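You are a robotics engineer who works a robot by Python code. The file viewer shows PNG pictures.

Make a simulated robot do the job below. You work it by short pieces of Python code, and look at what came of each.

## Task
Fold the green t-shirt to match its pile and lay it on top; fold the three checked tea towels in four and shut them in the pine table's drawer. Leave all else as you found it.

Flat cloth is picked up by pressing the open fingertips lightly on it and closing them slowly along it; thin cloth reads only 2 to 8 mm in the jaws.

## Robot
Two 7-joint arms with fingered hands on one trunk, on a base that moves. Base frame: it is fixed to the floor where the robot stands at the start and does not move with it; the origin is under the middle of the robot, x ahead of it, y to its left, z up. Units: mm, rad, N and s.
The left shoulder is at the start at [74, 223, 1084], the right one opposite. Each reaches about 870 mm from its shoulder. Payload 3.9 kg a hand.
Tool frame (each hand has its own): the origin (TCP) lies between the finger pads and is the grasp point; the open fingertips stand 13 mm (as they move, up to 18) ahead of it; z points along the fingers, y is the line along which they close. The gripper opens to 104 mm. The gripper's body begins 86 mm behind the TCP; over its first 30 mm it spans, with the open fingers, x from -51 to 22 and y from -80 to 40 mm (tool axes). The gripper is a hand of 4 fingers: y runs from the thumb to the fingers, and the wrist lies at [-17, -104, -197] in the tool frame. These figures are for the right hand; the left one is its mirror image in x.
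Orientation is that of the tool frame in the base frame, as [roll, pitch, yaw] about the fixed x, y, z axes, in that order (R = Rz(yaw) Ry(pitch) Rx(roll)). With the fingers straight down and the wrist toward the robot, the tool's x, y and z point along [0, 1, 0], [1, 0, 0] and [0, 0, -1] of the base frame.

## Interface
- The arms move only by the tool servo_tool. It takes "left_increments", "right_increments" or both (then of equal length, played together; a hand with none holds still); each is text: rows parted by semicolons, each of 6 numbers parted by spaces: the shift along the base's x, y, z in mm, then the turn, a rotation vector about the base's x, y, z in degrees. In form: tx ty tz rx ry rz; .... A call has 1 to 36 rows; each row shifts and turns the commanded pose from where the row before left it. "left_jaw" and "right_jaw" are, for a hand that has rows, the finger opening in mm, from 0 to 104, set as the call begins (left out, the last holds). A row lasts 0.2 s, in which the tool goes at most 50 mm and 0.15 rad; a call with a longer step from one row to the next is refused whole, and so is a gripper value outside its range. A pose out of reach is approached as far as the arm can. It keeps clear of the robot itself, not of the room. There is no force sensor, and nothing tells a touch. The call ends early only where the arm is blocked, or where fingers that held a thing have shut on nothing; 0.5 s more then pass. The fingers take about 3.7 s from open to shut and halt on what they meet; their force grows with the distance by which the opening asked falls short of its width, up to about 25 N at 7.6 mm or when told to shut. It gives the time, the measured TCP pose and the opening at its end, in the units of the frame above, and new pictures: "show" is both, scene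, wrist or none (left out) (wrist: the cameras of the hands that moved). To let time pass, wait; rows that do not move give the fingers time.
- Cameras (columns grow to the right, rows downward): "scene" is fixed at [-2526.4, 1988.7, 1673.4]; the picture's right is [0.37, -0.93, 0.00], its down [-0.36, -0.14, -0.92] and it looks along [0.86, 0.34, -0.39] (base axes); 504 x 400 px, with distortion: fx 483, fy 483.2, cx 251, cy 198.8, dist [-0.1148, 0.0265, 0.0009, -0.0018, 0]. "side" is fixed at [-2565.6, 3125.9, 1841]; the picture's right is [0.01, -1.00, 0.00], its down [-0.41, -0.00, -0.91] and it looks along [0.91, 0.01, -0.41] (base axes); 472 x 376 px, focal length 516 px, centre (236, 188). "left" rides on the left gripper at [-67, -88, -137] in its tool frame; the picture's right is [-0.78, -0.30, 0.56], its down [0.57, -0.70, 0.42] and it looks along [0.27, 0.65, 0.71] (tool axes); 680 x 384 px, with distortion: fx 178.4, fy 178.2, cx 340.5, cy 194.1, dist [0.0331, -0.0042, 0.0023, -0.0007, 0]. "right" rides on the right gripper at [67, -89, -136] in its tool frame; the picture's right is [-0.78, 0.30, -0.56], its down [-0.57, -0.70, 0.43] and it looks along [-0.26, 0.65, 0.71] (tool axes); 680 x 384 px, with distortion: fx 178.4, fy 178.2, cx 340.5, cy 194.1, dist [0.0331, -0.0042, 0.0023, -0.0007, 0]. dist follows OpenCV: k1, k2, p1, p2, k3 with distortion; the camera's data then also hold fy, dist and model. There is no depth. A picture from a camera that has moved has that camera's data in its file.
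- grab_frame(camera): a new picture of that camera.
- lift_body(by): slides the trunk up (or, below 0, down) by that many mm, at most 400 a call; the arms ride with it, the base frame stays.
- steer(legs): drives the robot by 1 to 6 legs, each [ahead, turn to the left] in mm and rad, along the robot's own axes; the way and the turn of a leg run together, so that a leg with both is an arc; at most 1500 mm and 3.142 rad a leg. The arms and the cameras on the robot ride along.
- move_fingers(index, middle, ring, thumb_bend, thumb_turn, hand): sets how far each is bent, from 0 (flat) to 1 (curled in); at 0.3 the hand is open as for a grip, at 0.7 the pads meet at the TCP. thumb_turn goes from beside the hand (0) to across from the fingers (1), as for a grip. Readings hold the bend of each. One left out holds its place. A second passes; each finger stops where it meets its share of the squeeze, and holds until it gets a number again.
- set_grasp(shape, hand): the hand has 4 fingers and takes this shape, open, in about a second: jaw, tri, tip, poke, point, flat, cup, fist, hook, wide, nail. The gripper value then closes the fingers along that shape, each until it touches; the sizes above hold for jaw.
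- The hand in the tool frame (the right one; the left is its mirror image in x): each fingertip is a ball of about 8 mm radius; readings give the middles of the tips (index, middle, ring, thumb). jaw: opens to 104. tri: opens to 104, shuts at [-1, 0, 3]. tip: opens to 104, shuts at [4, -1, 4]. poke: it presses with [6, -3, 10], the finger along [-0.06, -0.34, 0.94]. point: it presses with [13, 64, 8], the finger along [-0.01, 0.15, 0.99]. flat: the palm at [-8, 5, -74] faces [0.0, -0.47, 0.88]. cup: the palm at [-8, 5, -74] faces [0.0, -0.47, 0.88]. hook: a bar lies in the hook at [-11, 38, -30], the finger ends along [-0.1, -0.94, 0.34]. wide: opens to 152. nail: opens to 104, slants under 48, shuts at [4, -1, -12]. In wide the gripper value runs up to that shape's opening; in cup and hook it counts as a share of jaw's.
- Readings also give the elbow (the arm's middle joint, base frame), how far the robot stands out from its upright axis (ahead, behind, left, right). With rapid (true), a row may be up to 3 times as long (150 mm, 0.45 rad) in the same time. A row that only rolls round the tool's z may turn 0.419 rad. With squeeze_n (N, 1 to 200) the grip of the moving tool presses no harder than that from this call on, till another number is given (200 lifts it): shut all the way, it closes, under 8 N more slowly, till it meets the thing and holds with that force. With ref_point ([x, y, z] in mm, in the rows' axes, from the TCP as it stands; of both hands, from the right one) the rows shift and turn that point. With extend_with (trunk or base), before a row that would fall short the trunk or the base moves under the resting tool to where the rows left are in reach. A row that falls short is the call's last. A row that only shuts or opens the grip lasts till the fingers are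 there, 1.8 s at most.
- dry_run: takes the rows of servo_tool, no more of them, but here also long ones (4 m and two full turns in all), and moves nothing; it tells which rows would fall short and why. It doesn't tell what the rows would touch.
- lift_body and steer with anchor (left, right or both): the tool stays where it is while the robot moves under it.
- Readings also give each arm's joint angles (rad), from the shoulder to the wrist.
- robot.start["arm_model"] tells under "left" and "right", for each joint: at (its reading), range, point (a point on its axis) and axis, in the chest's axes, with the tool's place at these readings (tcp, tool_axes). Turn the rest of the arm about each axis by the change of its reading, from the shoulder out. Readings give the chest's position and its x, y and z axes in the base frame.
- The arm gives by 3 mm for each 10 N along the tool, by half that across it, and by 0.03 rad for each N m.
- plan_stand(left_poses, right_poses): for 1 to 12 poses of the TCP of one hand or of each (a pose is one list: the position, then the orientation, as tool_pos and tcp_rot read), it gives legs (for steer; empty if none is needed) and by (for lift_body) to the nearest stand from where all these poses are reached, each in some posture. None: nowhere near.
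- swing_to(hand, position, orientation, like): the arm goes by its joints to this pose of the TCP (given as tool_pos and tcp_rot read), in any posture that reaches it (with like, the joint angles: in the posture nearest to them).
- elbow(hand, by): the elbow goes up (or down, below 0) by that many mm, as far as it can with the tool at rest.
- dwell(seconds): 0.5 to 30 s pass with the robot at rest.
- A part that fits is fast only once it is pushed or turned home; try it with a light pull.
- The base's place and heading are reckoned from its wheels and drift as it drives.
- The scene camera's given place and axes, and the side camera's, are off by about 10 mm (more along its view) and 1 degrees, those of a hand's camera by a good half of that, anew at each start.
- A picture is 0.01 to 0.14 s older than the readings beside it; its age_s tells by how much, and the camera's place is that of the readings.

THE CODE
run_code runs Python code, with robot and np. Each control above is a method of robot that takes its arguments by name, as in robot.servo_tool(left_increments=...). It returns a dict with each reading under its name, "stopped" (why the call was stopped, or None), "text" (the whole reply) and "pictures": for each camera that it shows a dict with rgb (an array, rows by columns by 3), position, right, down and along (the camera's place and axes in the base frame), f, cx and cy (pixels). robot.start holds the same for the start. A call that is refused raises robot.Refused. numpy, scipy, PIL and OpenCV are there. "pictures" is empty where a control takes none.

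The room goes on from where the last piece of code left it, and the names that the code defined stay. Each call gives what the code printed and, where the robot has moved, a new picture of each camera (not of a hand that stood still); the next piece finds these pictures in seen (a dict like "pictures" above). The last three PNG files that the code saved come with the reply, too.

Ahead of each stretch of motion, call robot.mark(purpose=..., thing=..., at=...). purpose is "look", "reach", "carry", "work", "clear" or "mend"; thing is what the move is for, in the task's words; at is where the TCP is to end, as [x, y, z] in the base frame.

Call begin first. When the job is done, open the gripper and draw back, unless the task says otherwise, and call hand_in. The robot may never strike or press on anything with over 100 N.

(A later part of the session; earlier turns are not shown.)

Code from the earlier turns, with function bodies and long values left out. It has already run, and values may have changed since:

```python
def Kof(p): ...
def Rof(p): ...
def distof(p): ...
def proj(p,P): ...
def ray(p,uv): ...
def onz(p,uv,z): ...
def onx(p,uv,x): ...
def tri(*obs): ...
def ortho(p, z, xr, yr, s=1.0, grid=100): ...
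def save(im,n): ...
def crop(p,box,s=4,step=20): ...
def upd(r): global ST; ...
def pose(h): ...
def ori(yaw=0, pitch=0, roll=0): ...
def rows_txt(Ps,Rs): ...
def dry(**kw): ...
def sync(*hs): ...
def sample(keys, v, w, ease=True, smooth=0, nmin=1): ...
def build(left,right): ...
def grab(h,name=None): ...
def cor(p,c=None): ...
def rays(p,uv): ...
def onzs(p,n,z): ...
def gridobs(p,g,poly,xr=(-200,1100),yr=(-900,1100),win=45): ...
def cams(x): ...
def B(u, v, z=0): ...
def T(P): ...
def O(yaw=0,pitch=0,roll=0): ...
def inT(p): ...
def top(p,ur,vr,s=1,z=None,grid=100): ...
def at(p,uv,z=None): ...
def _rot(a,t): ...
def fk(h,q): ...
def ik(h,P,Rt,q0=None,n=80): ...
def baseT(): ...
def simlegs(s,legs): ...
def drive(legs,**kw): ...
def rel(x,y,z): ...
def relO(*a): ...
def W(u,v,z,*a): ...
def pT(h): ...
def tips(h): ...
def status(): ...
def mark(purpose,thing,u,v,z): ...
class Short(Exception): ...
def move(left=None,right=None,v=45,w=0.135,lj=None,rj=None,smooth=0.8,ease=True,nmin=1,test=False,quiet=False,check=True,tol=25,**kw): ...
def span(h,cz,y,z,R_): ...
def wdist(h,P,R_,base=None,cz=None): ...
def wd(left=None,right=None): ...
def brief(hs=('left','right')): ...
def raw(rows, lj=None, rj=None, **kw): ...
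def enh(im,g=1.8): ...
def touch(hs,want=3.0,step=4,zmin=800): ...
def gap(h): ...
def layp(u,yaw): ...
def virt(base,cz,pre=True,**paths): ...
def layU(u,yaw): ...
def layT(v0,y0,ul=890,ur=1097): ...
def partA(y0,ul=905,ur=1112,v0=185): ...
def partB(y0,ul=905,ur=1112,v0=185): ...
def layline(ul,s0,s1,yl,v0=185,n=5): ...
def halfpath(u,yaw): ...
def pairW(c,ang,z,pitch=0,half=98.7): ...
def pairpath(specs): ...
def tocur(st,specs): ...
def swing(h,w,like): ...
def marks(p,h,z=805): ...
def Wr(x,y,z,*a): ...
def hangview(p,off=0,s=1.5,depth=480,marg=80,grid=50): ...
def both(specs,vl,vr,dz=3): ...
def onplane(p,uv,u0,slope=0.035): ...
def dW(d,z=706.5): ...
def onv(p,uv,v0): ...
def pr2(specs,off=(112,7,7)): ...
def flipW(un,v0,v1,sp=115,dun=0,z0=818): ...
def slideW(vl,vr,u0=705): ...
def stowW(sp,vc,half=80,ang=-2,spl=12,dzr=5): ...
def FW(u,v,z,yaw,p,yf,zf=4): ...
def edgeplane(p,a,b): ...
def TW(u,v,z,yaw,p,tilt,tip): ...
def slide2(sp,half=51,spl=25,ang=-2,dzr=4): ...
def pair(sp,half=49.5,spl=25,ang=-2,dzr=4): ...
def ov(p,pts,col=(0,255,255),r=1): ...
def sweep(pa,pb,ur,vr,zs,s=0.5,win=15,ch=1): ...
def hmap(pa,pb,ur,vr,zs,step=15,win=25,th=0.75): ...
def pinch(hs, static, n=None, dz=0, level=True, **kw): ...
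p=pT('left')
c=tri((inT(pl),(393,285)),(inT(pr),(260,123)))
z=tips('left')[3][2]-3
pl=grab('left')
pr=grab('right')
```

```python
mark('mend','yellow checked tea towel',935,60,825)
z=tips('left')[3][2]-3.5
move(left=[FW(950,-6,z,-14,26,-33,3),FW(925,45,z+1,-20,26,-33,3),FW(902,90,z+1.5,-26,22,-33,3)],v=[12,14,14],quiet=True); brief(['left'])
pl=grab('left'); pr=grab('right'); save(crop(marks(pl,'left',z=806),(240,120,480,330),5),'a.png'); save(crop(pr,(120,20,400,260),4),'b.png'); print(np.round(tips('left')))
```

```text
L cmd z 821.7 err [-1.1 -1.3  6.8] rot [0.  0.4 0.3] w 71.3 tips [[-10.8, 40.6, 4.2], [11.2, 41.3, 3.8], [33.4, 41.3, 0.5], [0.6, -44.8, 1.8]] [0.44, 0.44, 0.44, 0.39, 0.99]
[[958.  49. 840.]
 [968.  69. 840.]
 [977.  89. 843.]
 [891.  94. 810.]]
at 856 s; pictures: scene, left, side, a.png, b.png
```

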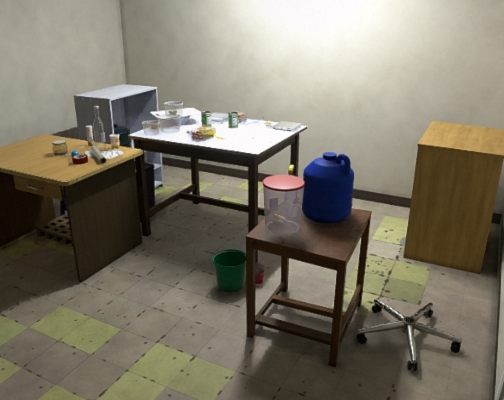

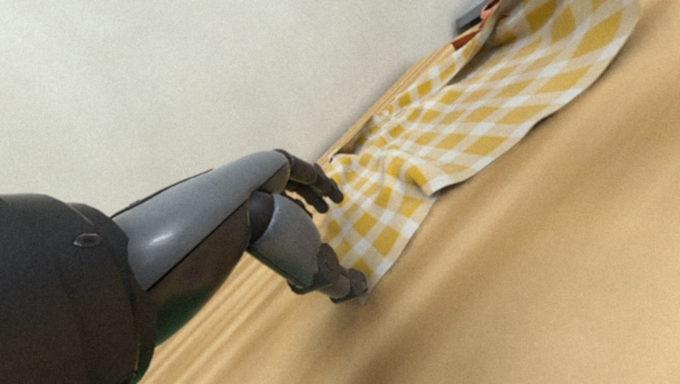

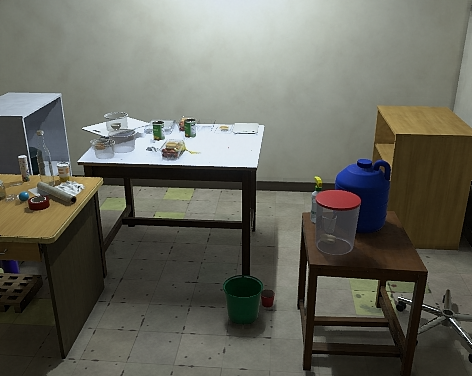

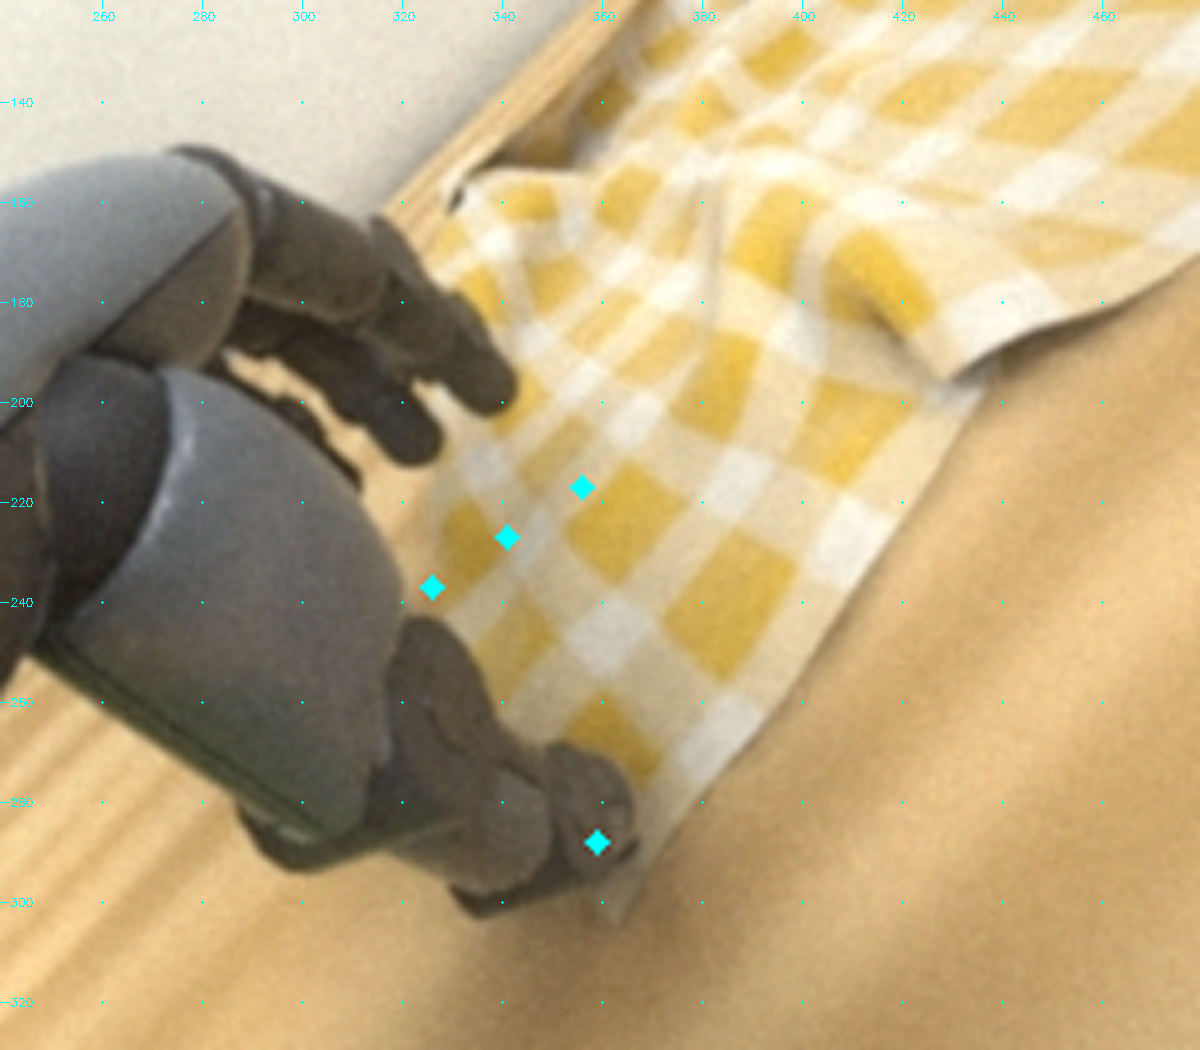

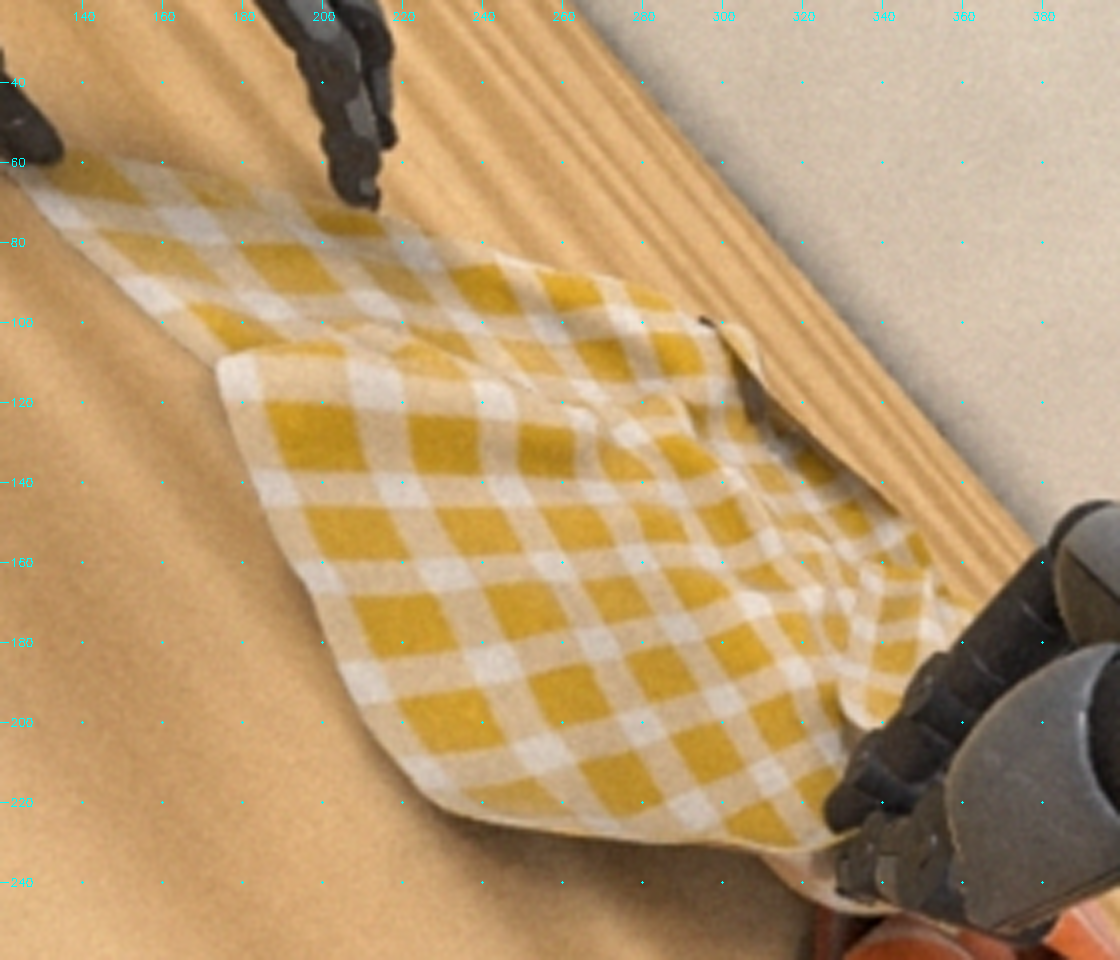

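```python
t=tips('left')[3]
move(left=[FW(t[0]+2,t[1]-1,t[2]-2.5,-40,1,-42,3)],v=8,w=0.09,quiet=True); brief(['left'])
touch(['left'],want=3.5,zmin=795); print(np.round(tips('left')))
pinch(['left'],static=None)
pl1=grab('left'); pr1=grab('right')
p=pT('left')
move(left=[W(p[0]-3,p[1]+3,845,-40,3)],v=9,quiet=True); print(gap('left'))
pl=grab('left'); pr=grab('right'); save(np.hstack([crop(pl1,(260,140,440,320),4),crop(pl,(260,140,440,320),4)]),'a.png'); save(np.hstack([crop(pr1,(100,0,280,160),4),crop(pr,(100,0,280,160),4)]),'b.png')
```

```text
L cmd z 811.5 err [-1.2  0.7  1.1] rot [-0.1 -0.1 -0.1] w 67.3 tips [[-10.8, 40.6, 4.2], [11.2, 41.3, 3.8], [33.4, 41.3, 0.5], [-0.5, -43.0, 3.1]] [0.44, 0.44, 0.44, 0.45, 0.99]
L cmd z 807.5 err [-0.7  0.1  3.3] rot [-0.  -0.1 -0. ] w 67.9 tips [[-10.8, 40.6, 4.2], [11.2, 41.3, 3.8], [33.4, 41.3, 0.5], [-0.5, -43.0, 3.1]] [0.44, 0.44, 0.44, 0.44, 0.99]
[[948.  32. 807.]
 [963.  48. 808.]
 [977.  65. 811.]
 [891.  93. 807.]]
L cmd z 806.9 err [-1.3 -0.   4.4] rot [-0.1 -0.1 -0. ] w 0.0 tips [[-6.8, 0.9, 2.6], [10.4, 1.4, 3.4], [29.1, 0.8, 1.0], [2.5, -11.0, 3.7]] [0.71, 0.72, 0.72, 0.7, 1.0]
gap {'left': (11.9, 12.4)}
(10.5, 12.4)
at 866 s; pictures: scene, left, side, a.png, b.png
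```

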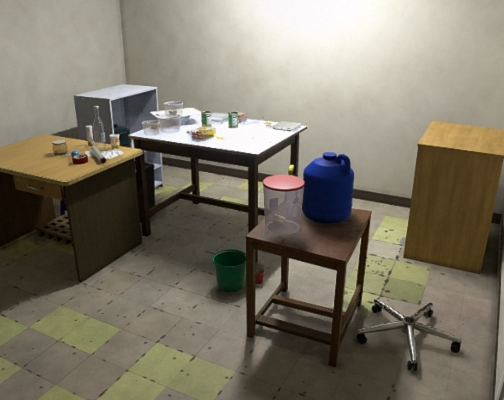

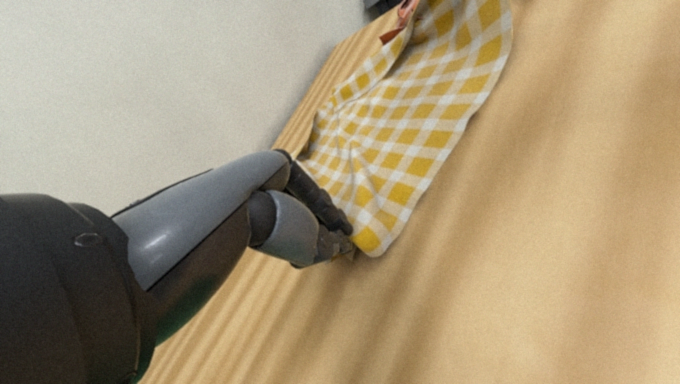

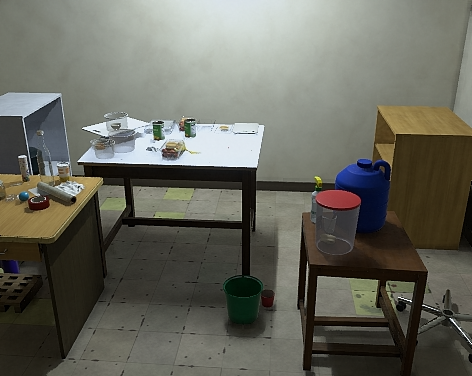

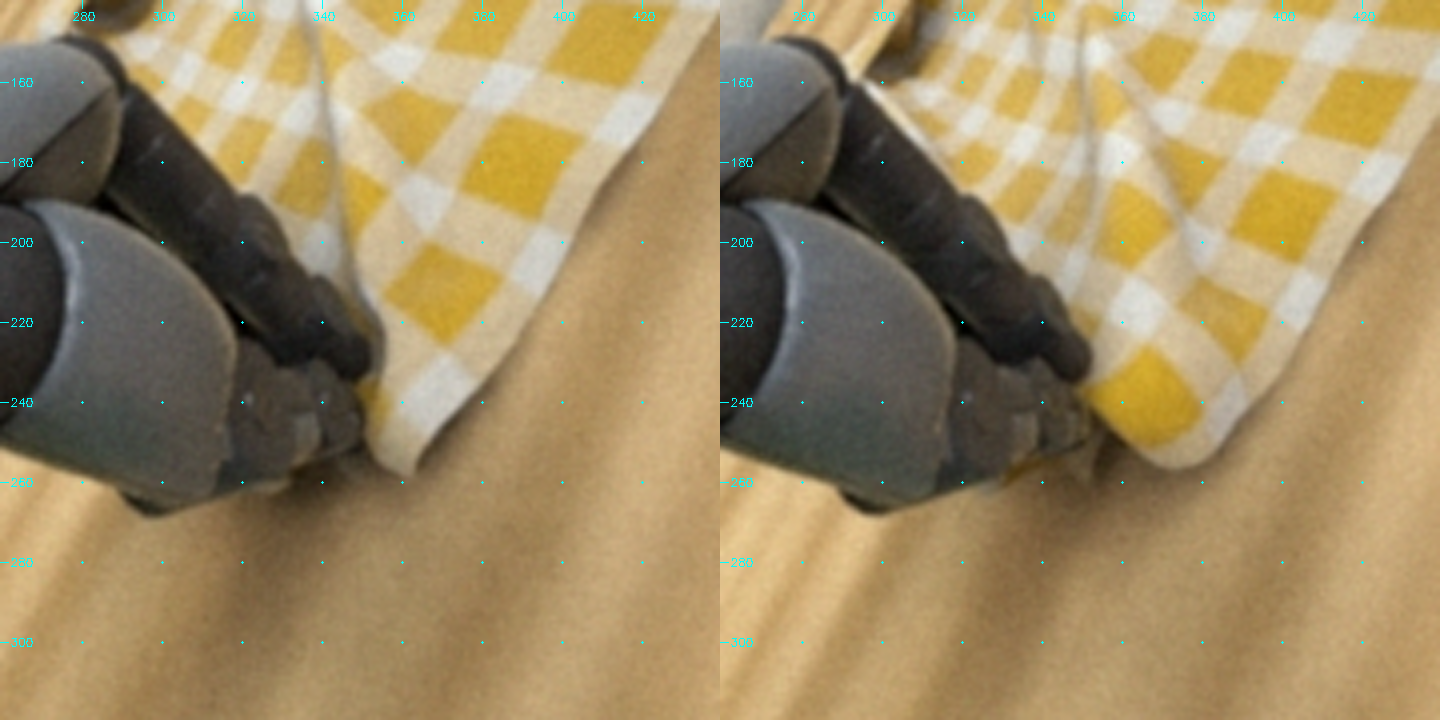

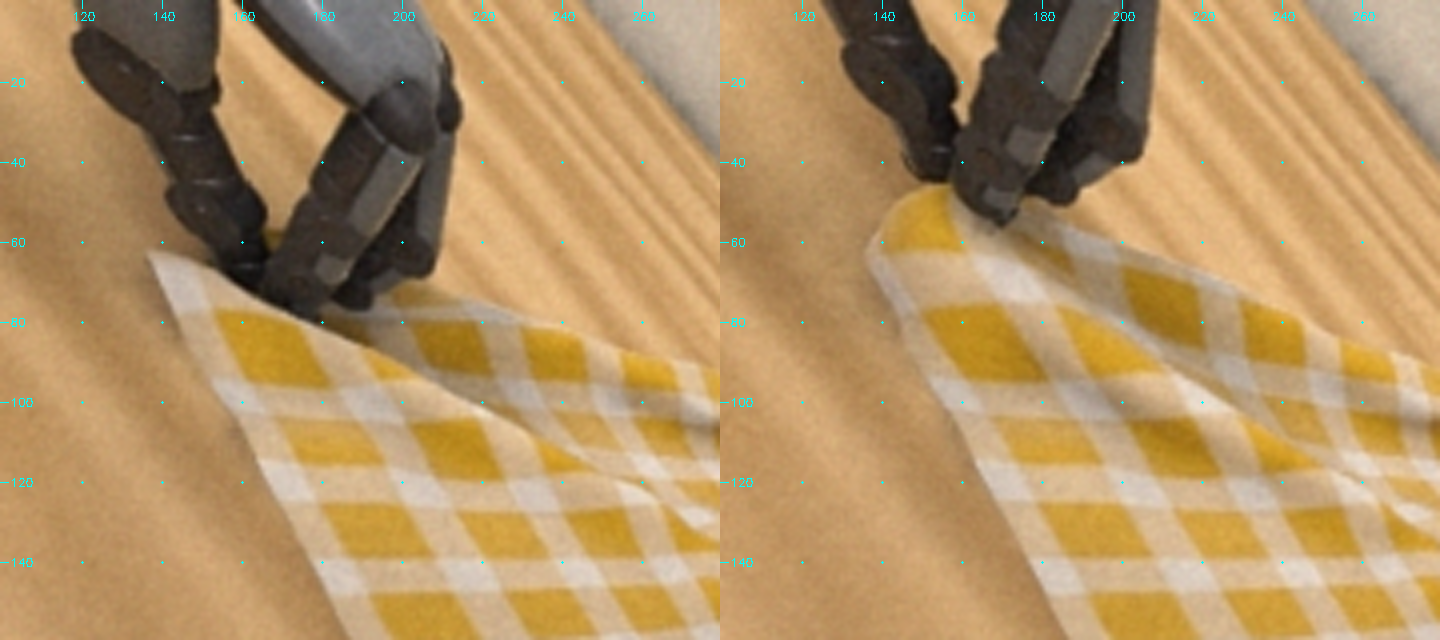

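```python
mark('work','yellow checked tea towel',850,25,1010)
L=[W(915,95,890,-38,6),W(880,170,960,-34,12),W(850,208,1010,-32,16)]
R=[W(880,-240,925,21,8),W(868,-185,970,25,12),W(850,-155,1012,28,16)]
move(left=L,right=R,v=[14,22,22])
pl=grab('left'); pr=grab('right'); save(enh(pl['rgb'],0.9),'a.png'); print(gap('left'),gap('right'))
```

```text
L T [ 848.5  208.6 1011.2] err [-1.5  0.6  1.2] rerr 0.3 w 0.0 elb [ 455.  514. 1249.] q [1.96, 1.86, -2.16, 2.35, 0.96, -0.41, 0.86]
   tips [[-6.4, -0.5, 3.2], [10.5, 0.4, 4.1], [29.1, 0.8, 1.0], [1.9, -9.9, 3.6]]
R T [ 849.9 -154.8 1012.1] err [-0.1  0.2  0.1] rerr 0.3 w 0.0 elb [ 470. -323.  942.] q [0.56, 0.49, -0.21, 2.06, 0.74, -1.43, 0.1]
   tips [[6.9, 2.6, 4.0], [-10.6, 4.4, 4.5], [-28.4, 0.3, 0.5], [-3.5, -9.3, 3.4]]
t 869.7 baseT [264.7  47.2] -8.6 chest z 1141.5
(9.4, 10.3) (11.9, 13.7)
at 870 s; pictures: scene, right, left, side, a.png
```

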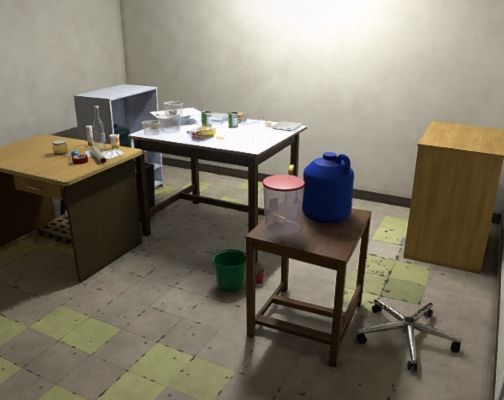

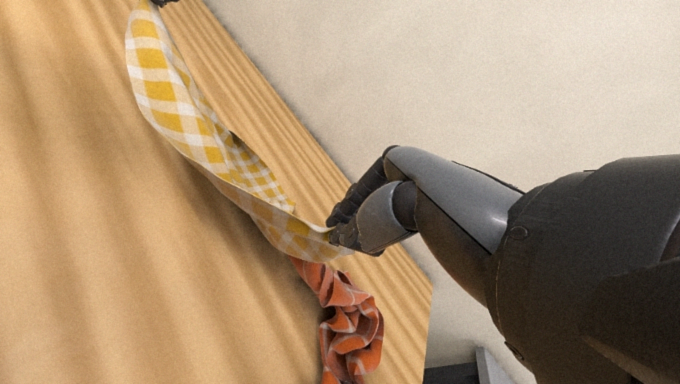

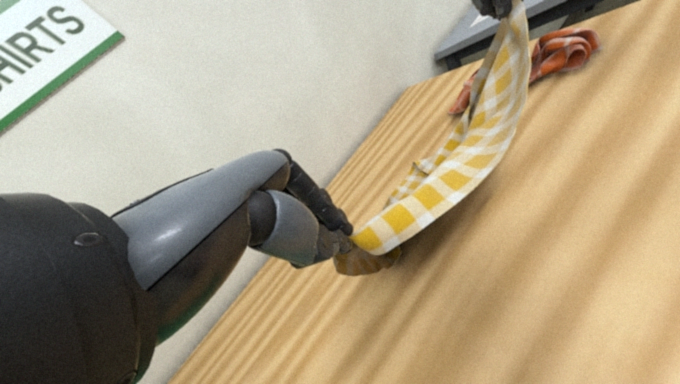

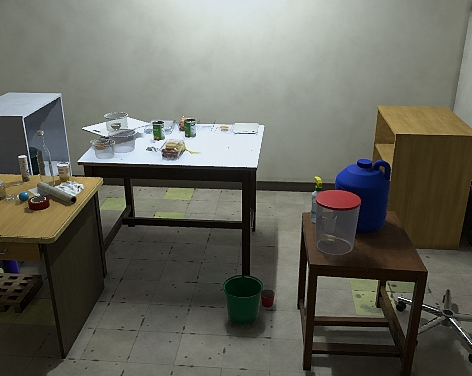

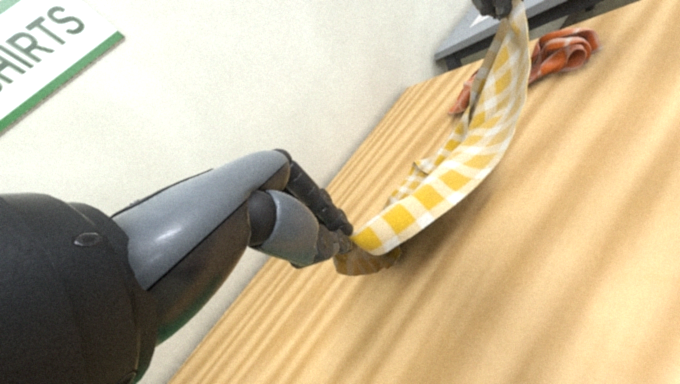

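```python
def bw(sp,vl,vr,yl=-30,yr=28,dz=3):
    return [W(s[0],vl,s[1],yl,s[2]) for s in sp],[W(s[0],vr,s[1]+dz,yr,s[2]) for s in sp]
sp=[(810,1100,25),(760,1150,30),(750,1100,28),(790,1065,22),(870,990,14),(940,925,10),(900,925,8),(840,905,4),(795,865,2),(772,826,0)]
L,R=bw(sp,212,-160)
move(left=L,right=R,test=True)
save(crop(pl,(300,0,620,300),4),'a.png'); save(crop(pr,(100,0,400,300),4),'b.png')
```

```text
17 rows: every row is in reach
at 870 s; pictures: scene, side, a.png, b.png
```

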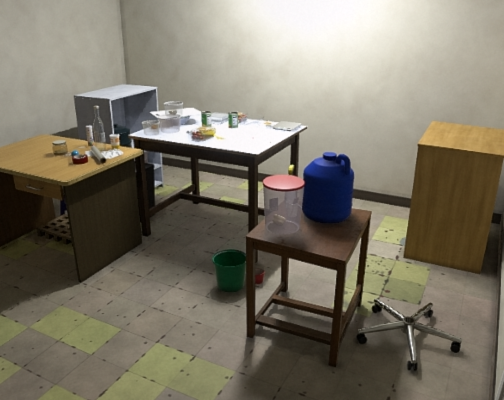

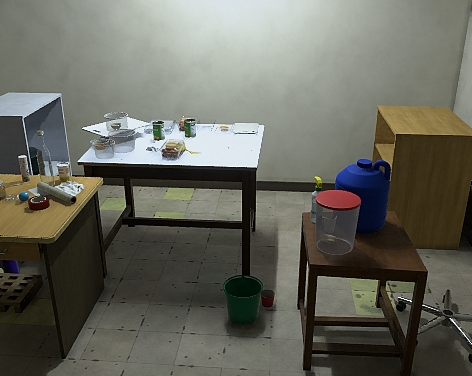

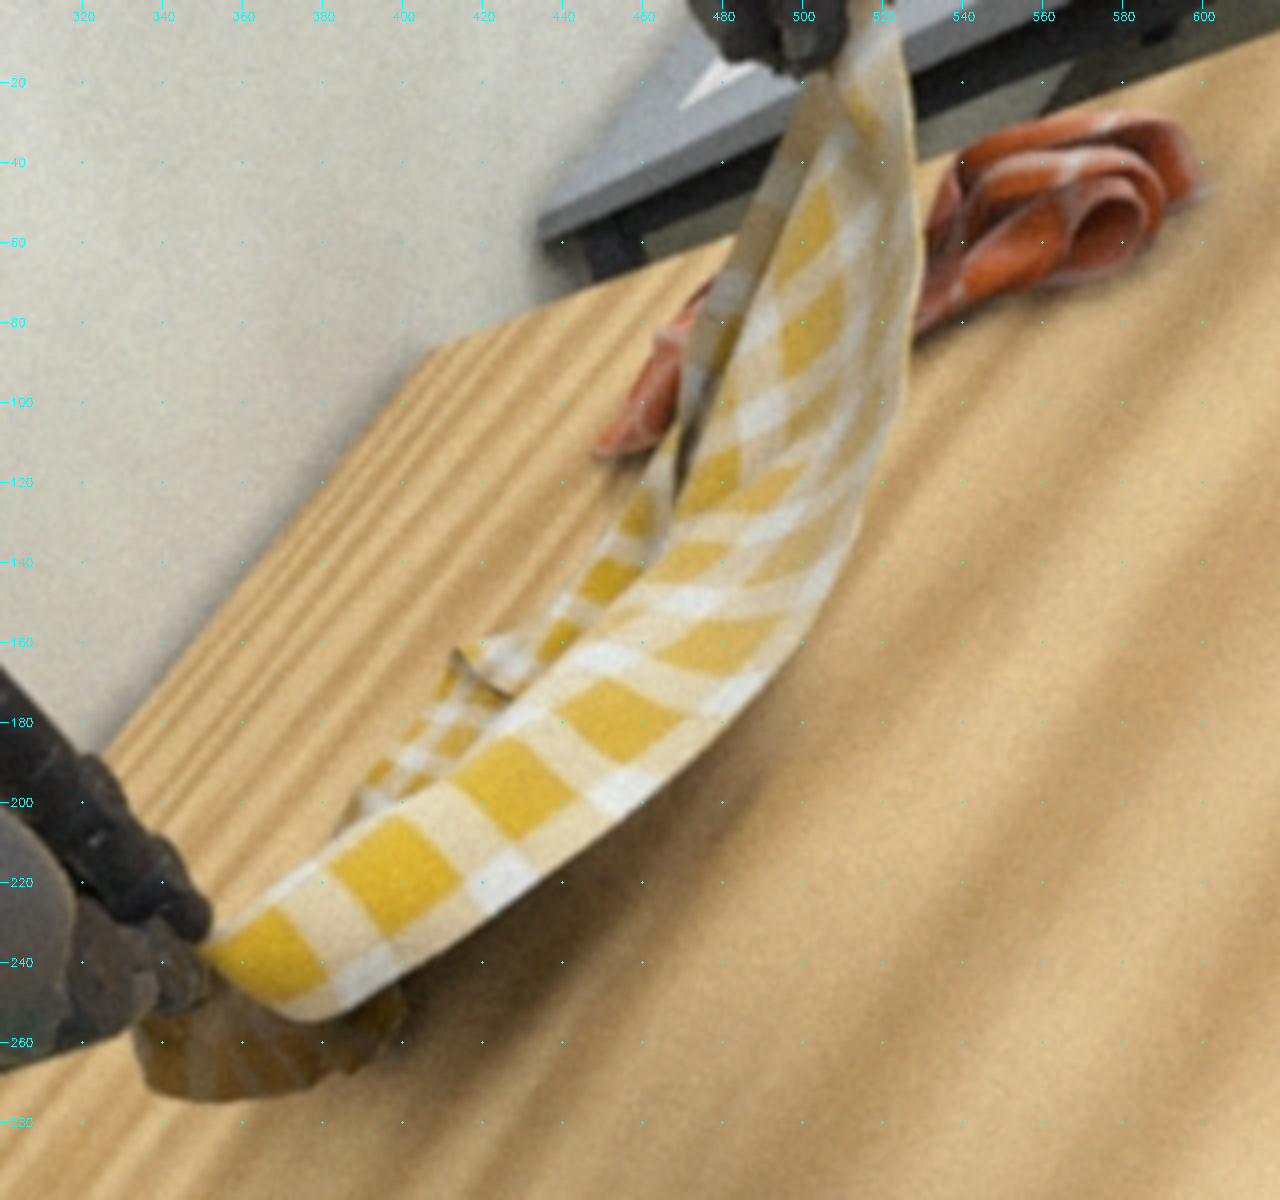

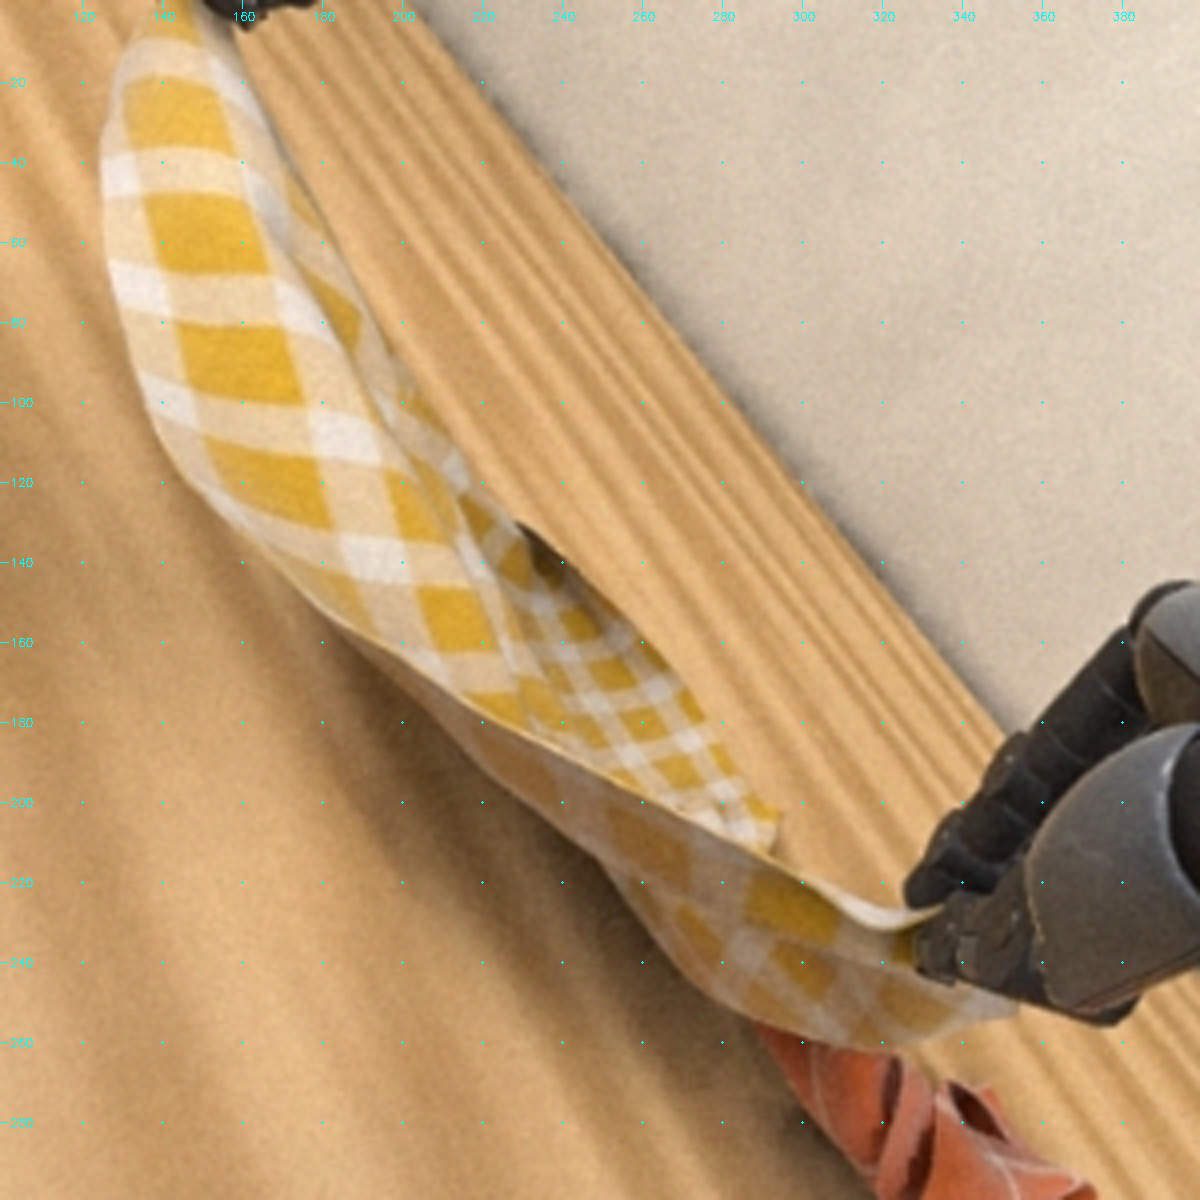

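```python
mark('work','yellow checked tea towel',760,25,1160)
L=[W(815,214,1100,-30,24),W(762,219,1160,-30,28)]; R=[W(815,-160,1103,28,24),W(762,-163,1163,28,28)]
move(left=L,right=R,v=22)
pl=grab('left'); pr=grab('right'); save(np.hstack([hangview(pl,0,1.3,420),hangview(pr,0,1.3,420)]),'a.png'); print(gap('left'),gap('right'))
```

```text
L T [ 760.8  219.8 1160.9] err [-1.2  0.8  0.9] rerr 0.1 w 0.0 elb [ 292.  460. 1329.] q [0.92, 2.56, -0.92, 2.46, -0.05, 0.2, 2.2]
   tips [[-6.3, -5.3, 0.6], [11.7, 0.6, 3.9], [29.1, 0.8, 1.0], [4.2, -9.3, 3.2]]
R T [ 761.9 -162.9 1163.3] err [-0.1  0.1  0.3] rerr 0.2 w 0.0 elb [ 485. -339.  967.] q [0.64, 0.53, 0.05, 2.39, 0.91, -1.65, 0.27]
   tips [[6.9, 2.6, 4.0], [-10.6, 4.4, 4.5], [-28.4, 0.3, 0.5], [-3.5, -9.3, 3.4]]
t 874.1 baseT [264.7  47.2] -8.6 chest z 1140.9
(4.0, 9.9) (11.9, 13.7)
at 874 s; pictures: scene, right, left, side, a.png
```

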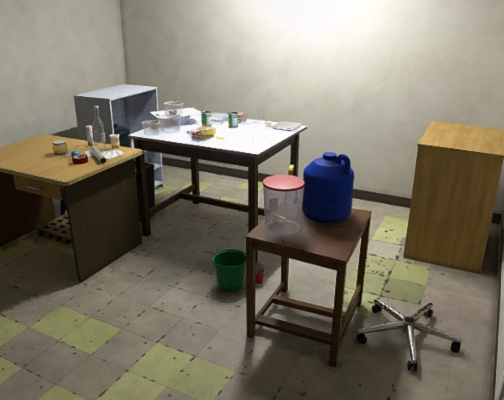

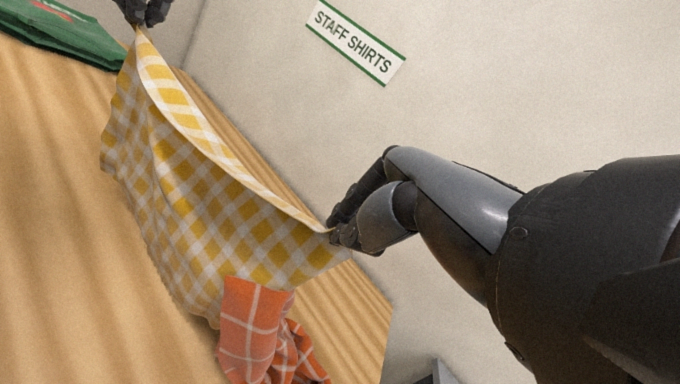

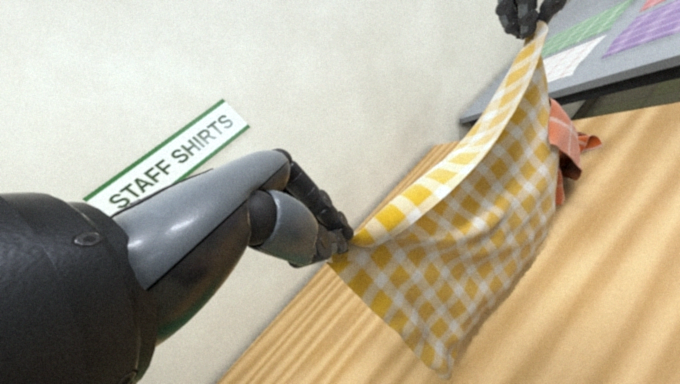

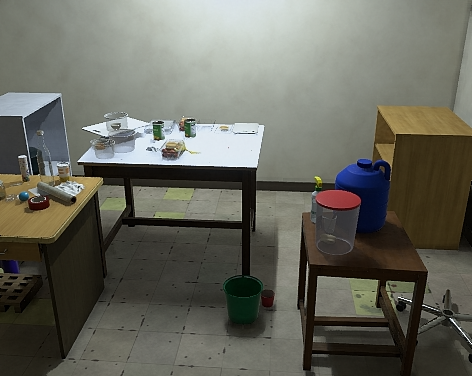

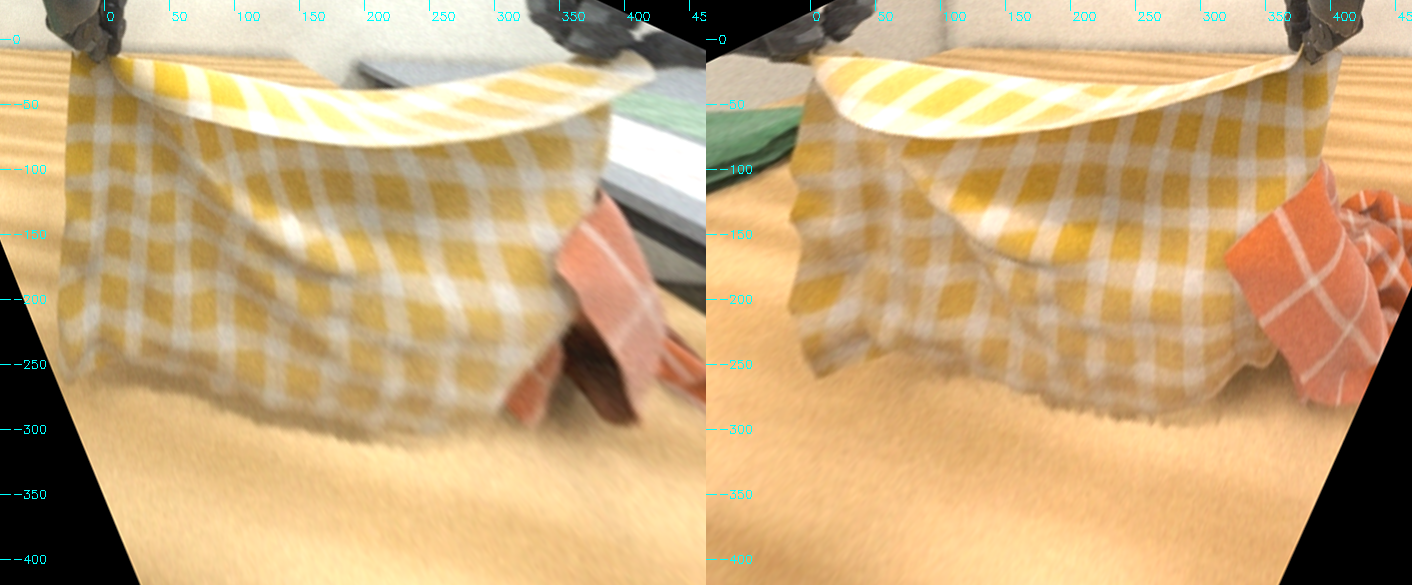

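```python
save(crop(dict(pl,rgb=enh(pl['rgb'],0.8)),(480,60,640,240),6),'a.png'); save(crop(dict(pr,rgb=enh(pr['rgb'],0.8)),(160,220,380,384),5),'b.png'); save(crop(dict(pl,rgb=enh(pl['rgb'],0.7)),(290,190,400,290),8),'c.png')
print(tri((inT(pl),(552,97)),(inT(pr),(295,292))), tri((inT(pl),(548,140)),(inT(pr),(225,277))), tri((inT(pl),(449,379)),(inT(pr),(101,168))))
```

```text
(array([ 770.9, -176.2, 1044.7]), array([8.7, 8.7])) (array([ 752.2, -104.3, 1007. ]), array([0.6, 0.6])) (array([775.2, 251.7, 868.2]), array([1.9, 1.9]))
at 874 s; pictures: a.png, b.png, c.png
```

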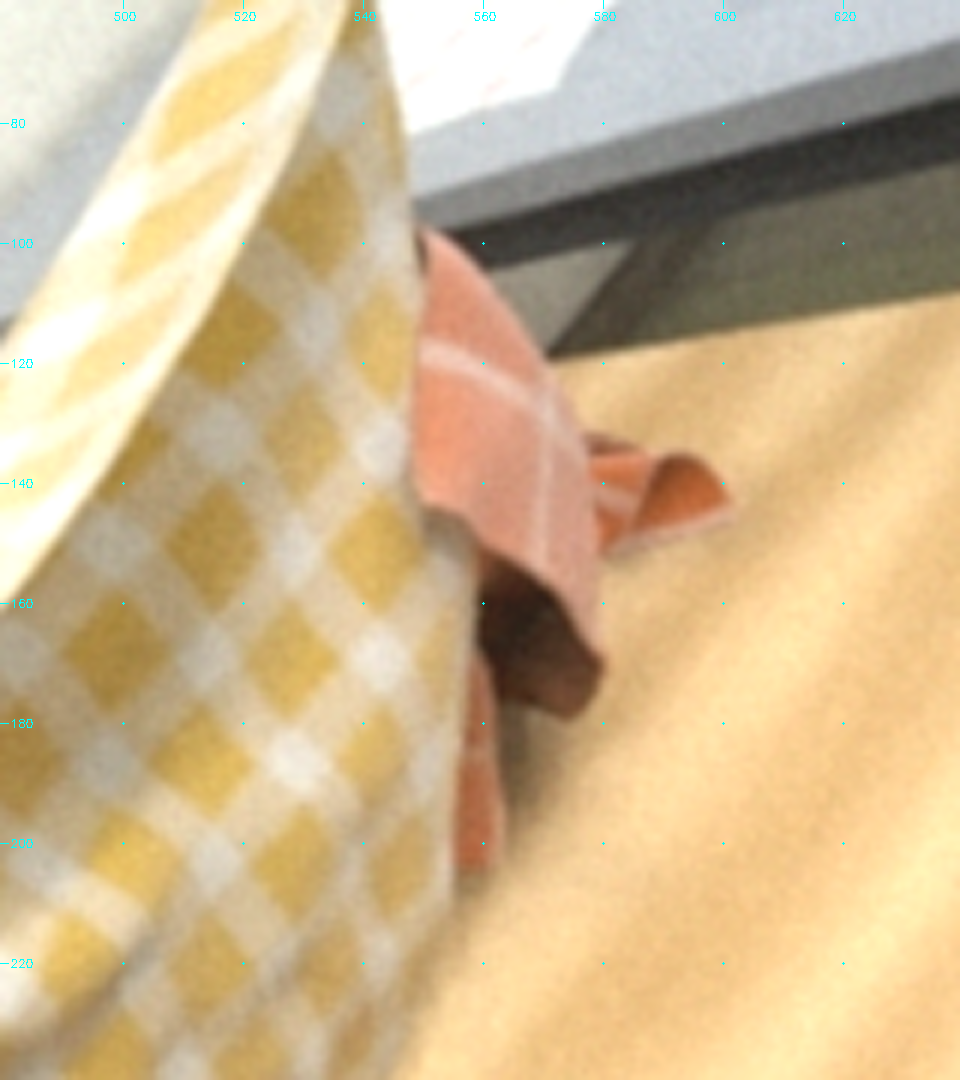

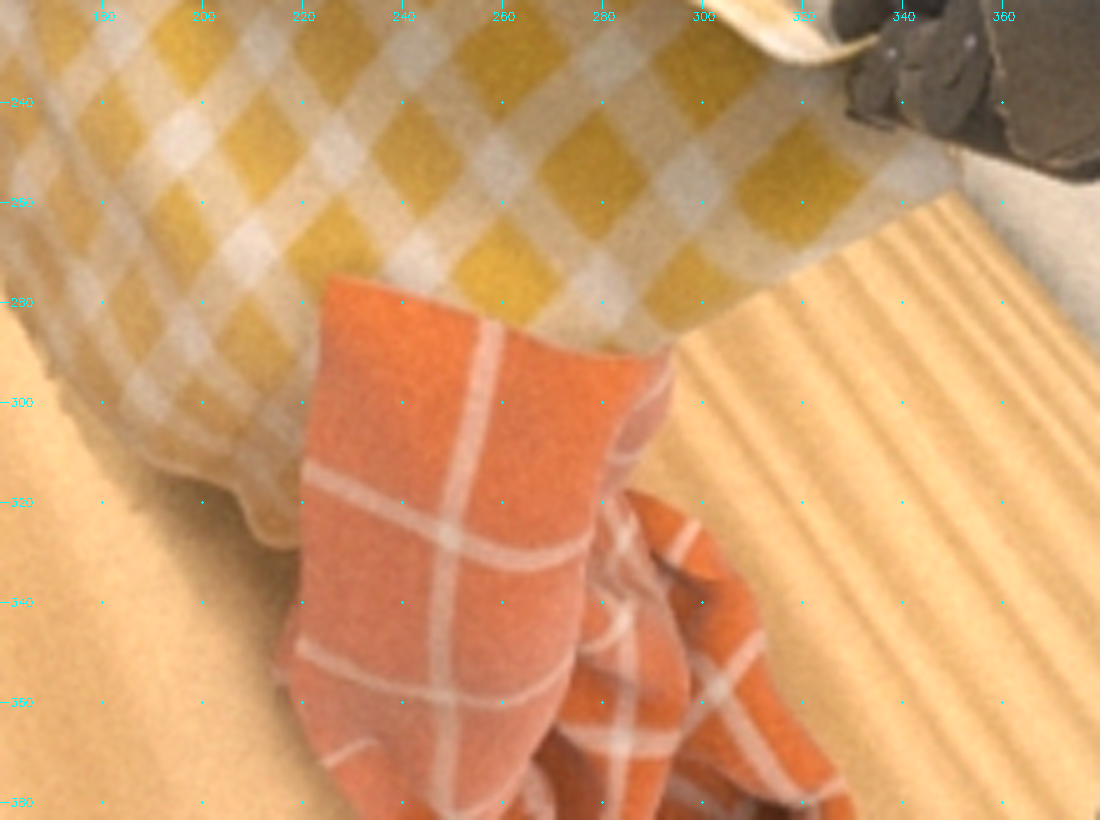

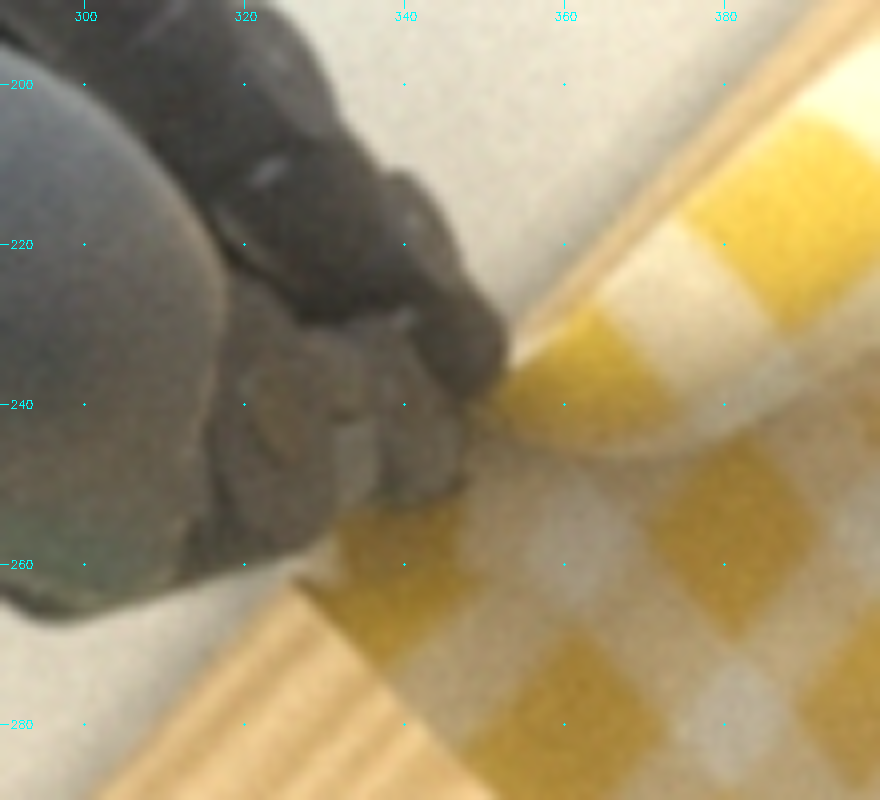

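```python
save(top(pl,(600,1150),(-520,300),1.2,z=810,grid=50),'a.png'); save(top(pr,(600,1150),(-520,300),1.2,z=810,grid=50),'b.png')
for a,b in (((449,379),(101,168)),((553,215),(190,312)),((520,290),(160,268))): print(tri((inT(pl),a),(inT(pr),b)))
sp=[(752,1112,27),(790,1072,22),(870,995,14),(940,930,10),(900,925,8),(840,905,4),(795,865,2),(772,826,0)]
L,R=bw(sp,290,-92)
move(left=L,right=R,test=True)
```

```text
(array([775.2, 251.7, 868.2]), array([1.9, 1.9]))
(array([770.4, -82.4, 857.8]), array([3.6, 3.6]))
(array([796. ,  46.9, 780. ]), array([9.5, 9.5]))
14 rows: every row is in reach
at 876 s; pictures: scene, side, a.png, b.png
```

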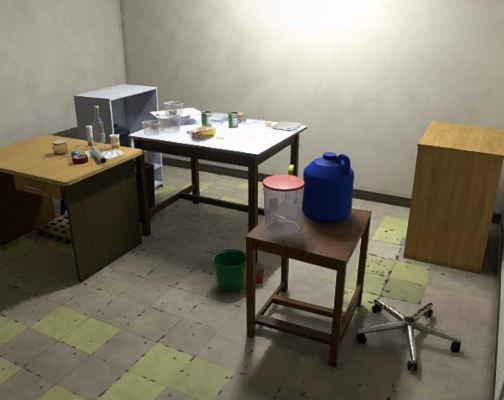

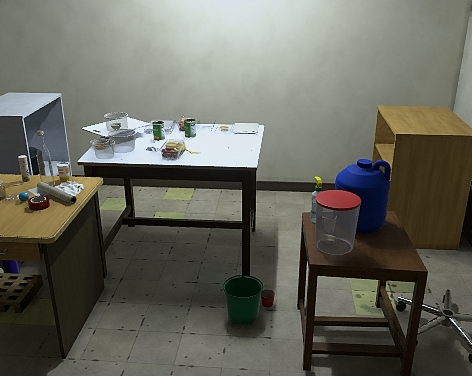

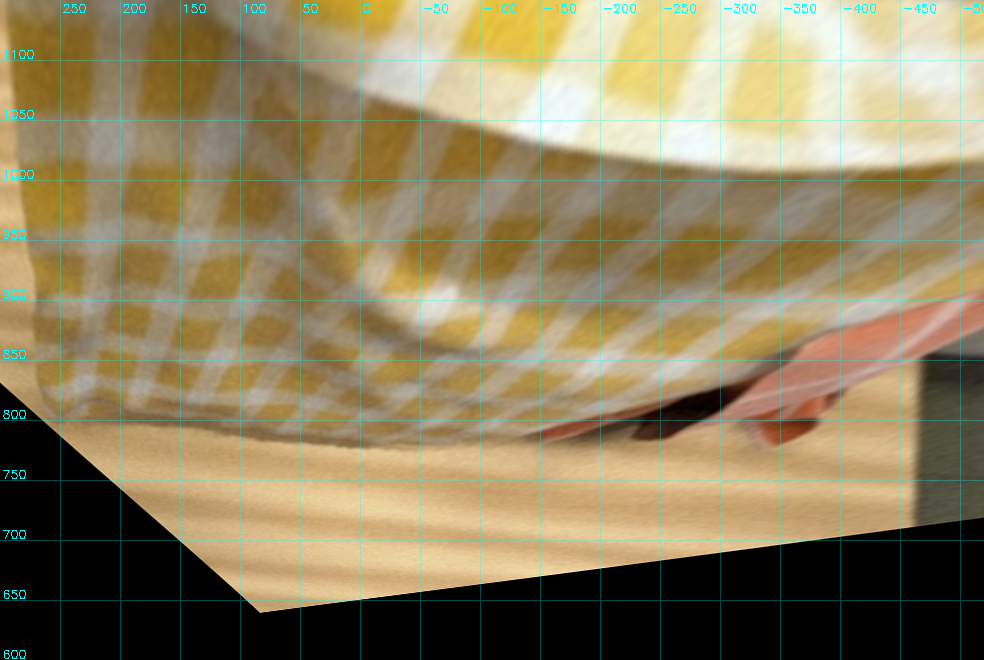

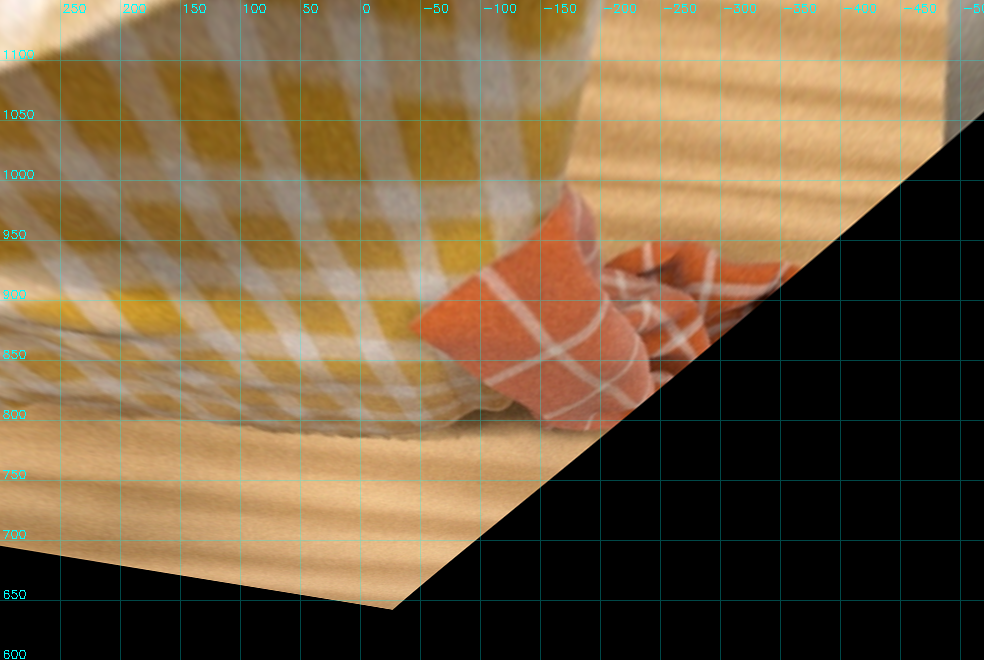

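```python
mark('mend','yellow checked tea towel',745,130,1150)
L=[W(745,325,1150,-28,27)]; R=[W(745,-57,1153,28,27)]
move(left=L,right=R,v=20)
pl=grab('left'); pr=grab('right'); save(np.hstack([hangview(pl,0,1.3,420),hangview(pr,0,1.3,420)]),'a.png'); print(gap('left'),gap('right'))
```

```text
L T [ 744.8  325.4 1151. ] err [-0.2  0.4  1. ] rerr 0.2 w 0.0 elb [ 263.  504. 1216.] q [1.68, 2.56, -1.62, 2.25, -0.78, 0.62, 2.56]
   tips [[-6.3, -5.3, 0.6], [11.7, 0.6, 3.9], [29.1, 0.8, 1.0], [4.2, -9.3, 3.2]]
R T [ 745.4  -57.3 1152.6] err [ 0.4 -0.3 -0.4] rerr 0.4 w 0.0 elb [ 513. -314.  975.] q [0.74, 0.48, -0.29, 2.46, 0.66, -1.65, 0.52]
   tips [[6.9, 2.6, 4.0], [-10.6, 4.4, 4.5], [-28.4, 0.3, 0.5], [-3.5, -9.3, 3.4]]
t 877.5 baseT [264.7  47.2] -8.6 chest z 1140.9
(4.0, 9.9) (11.9, 13.7)
at 877 s; pictures: scene, right, left, side, a.png
```

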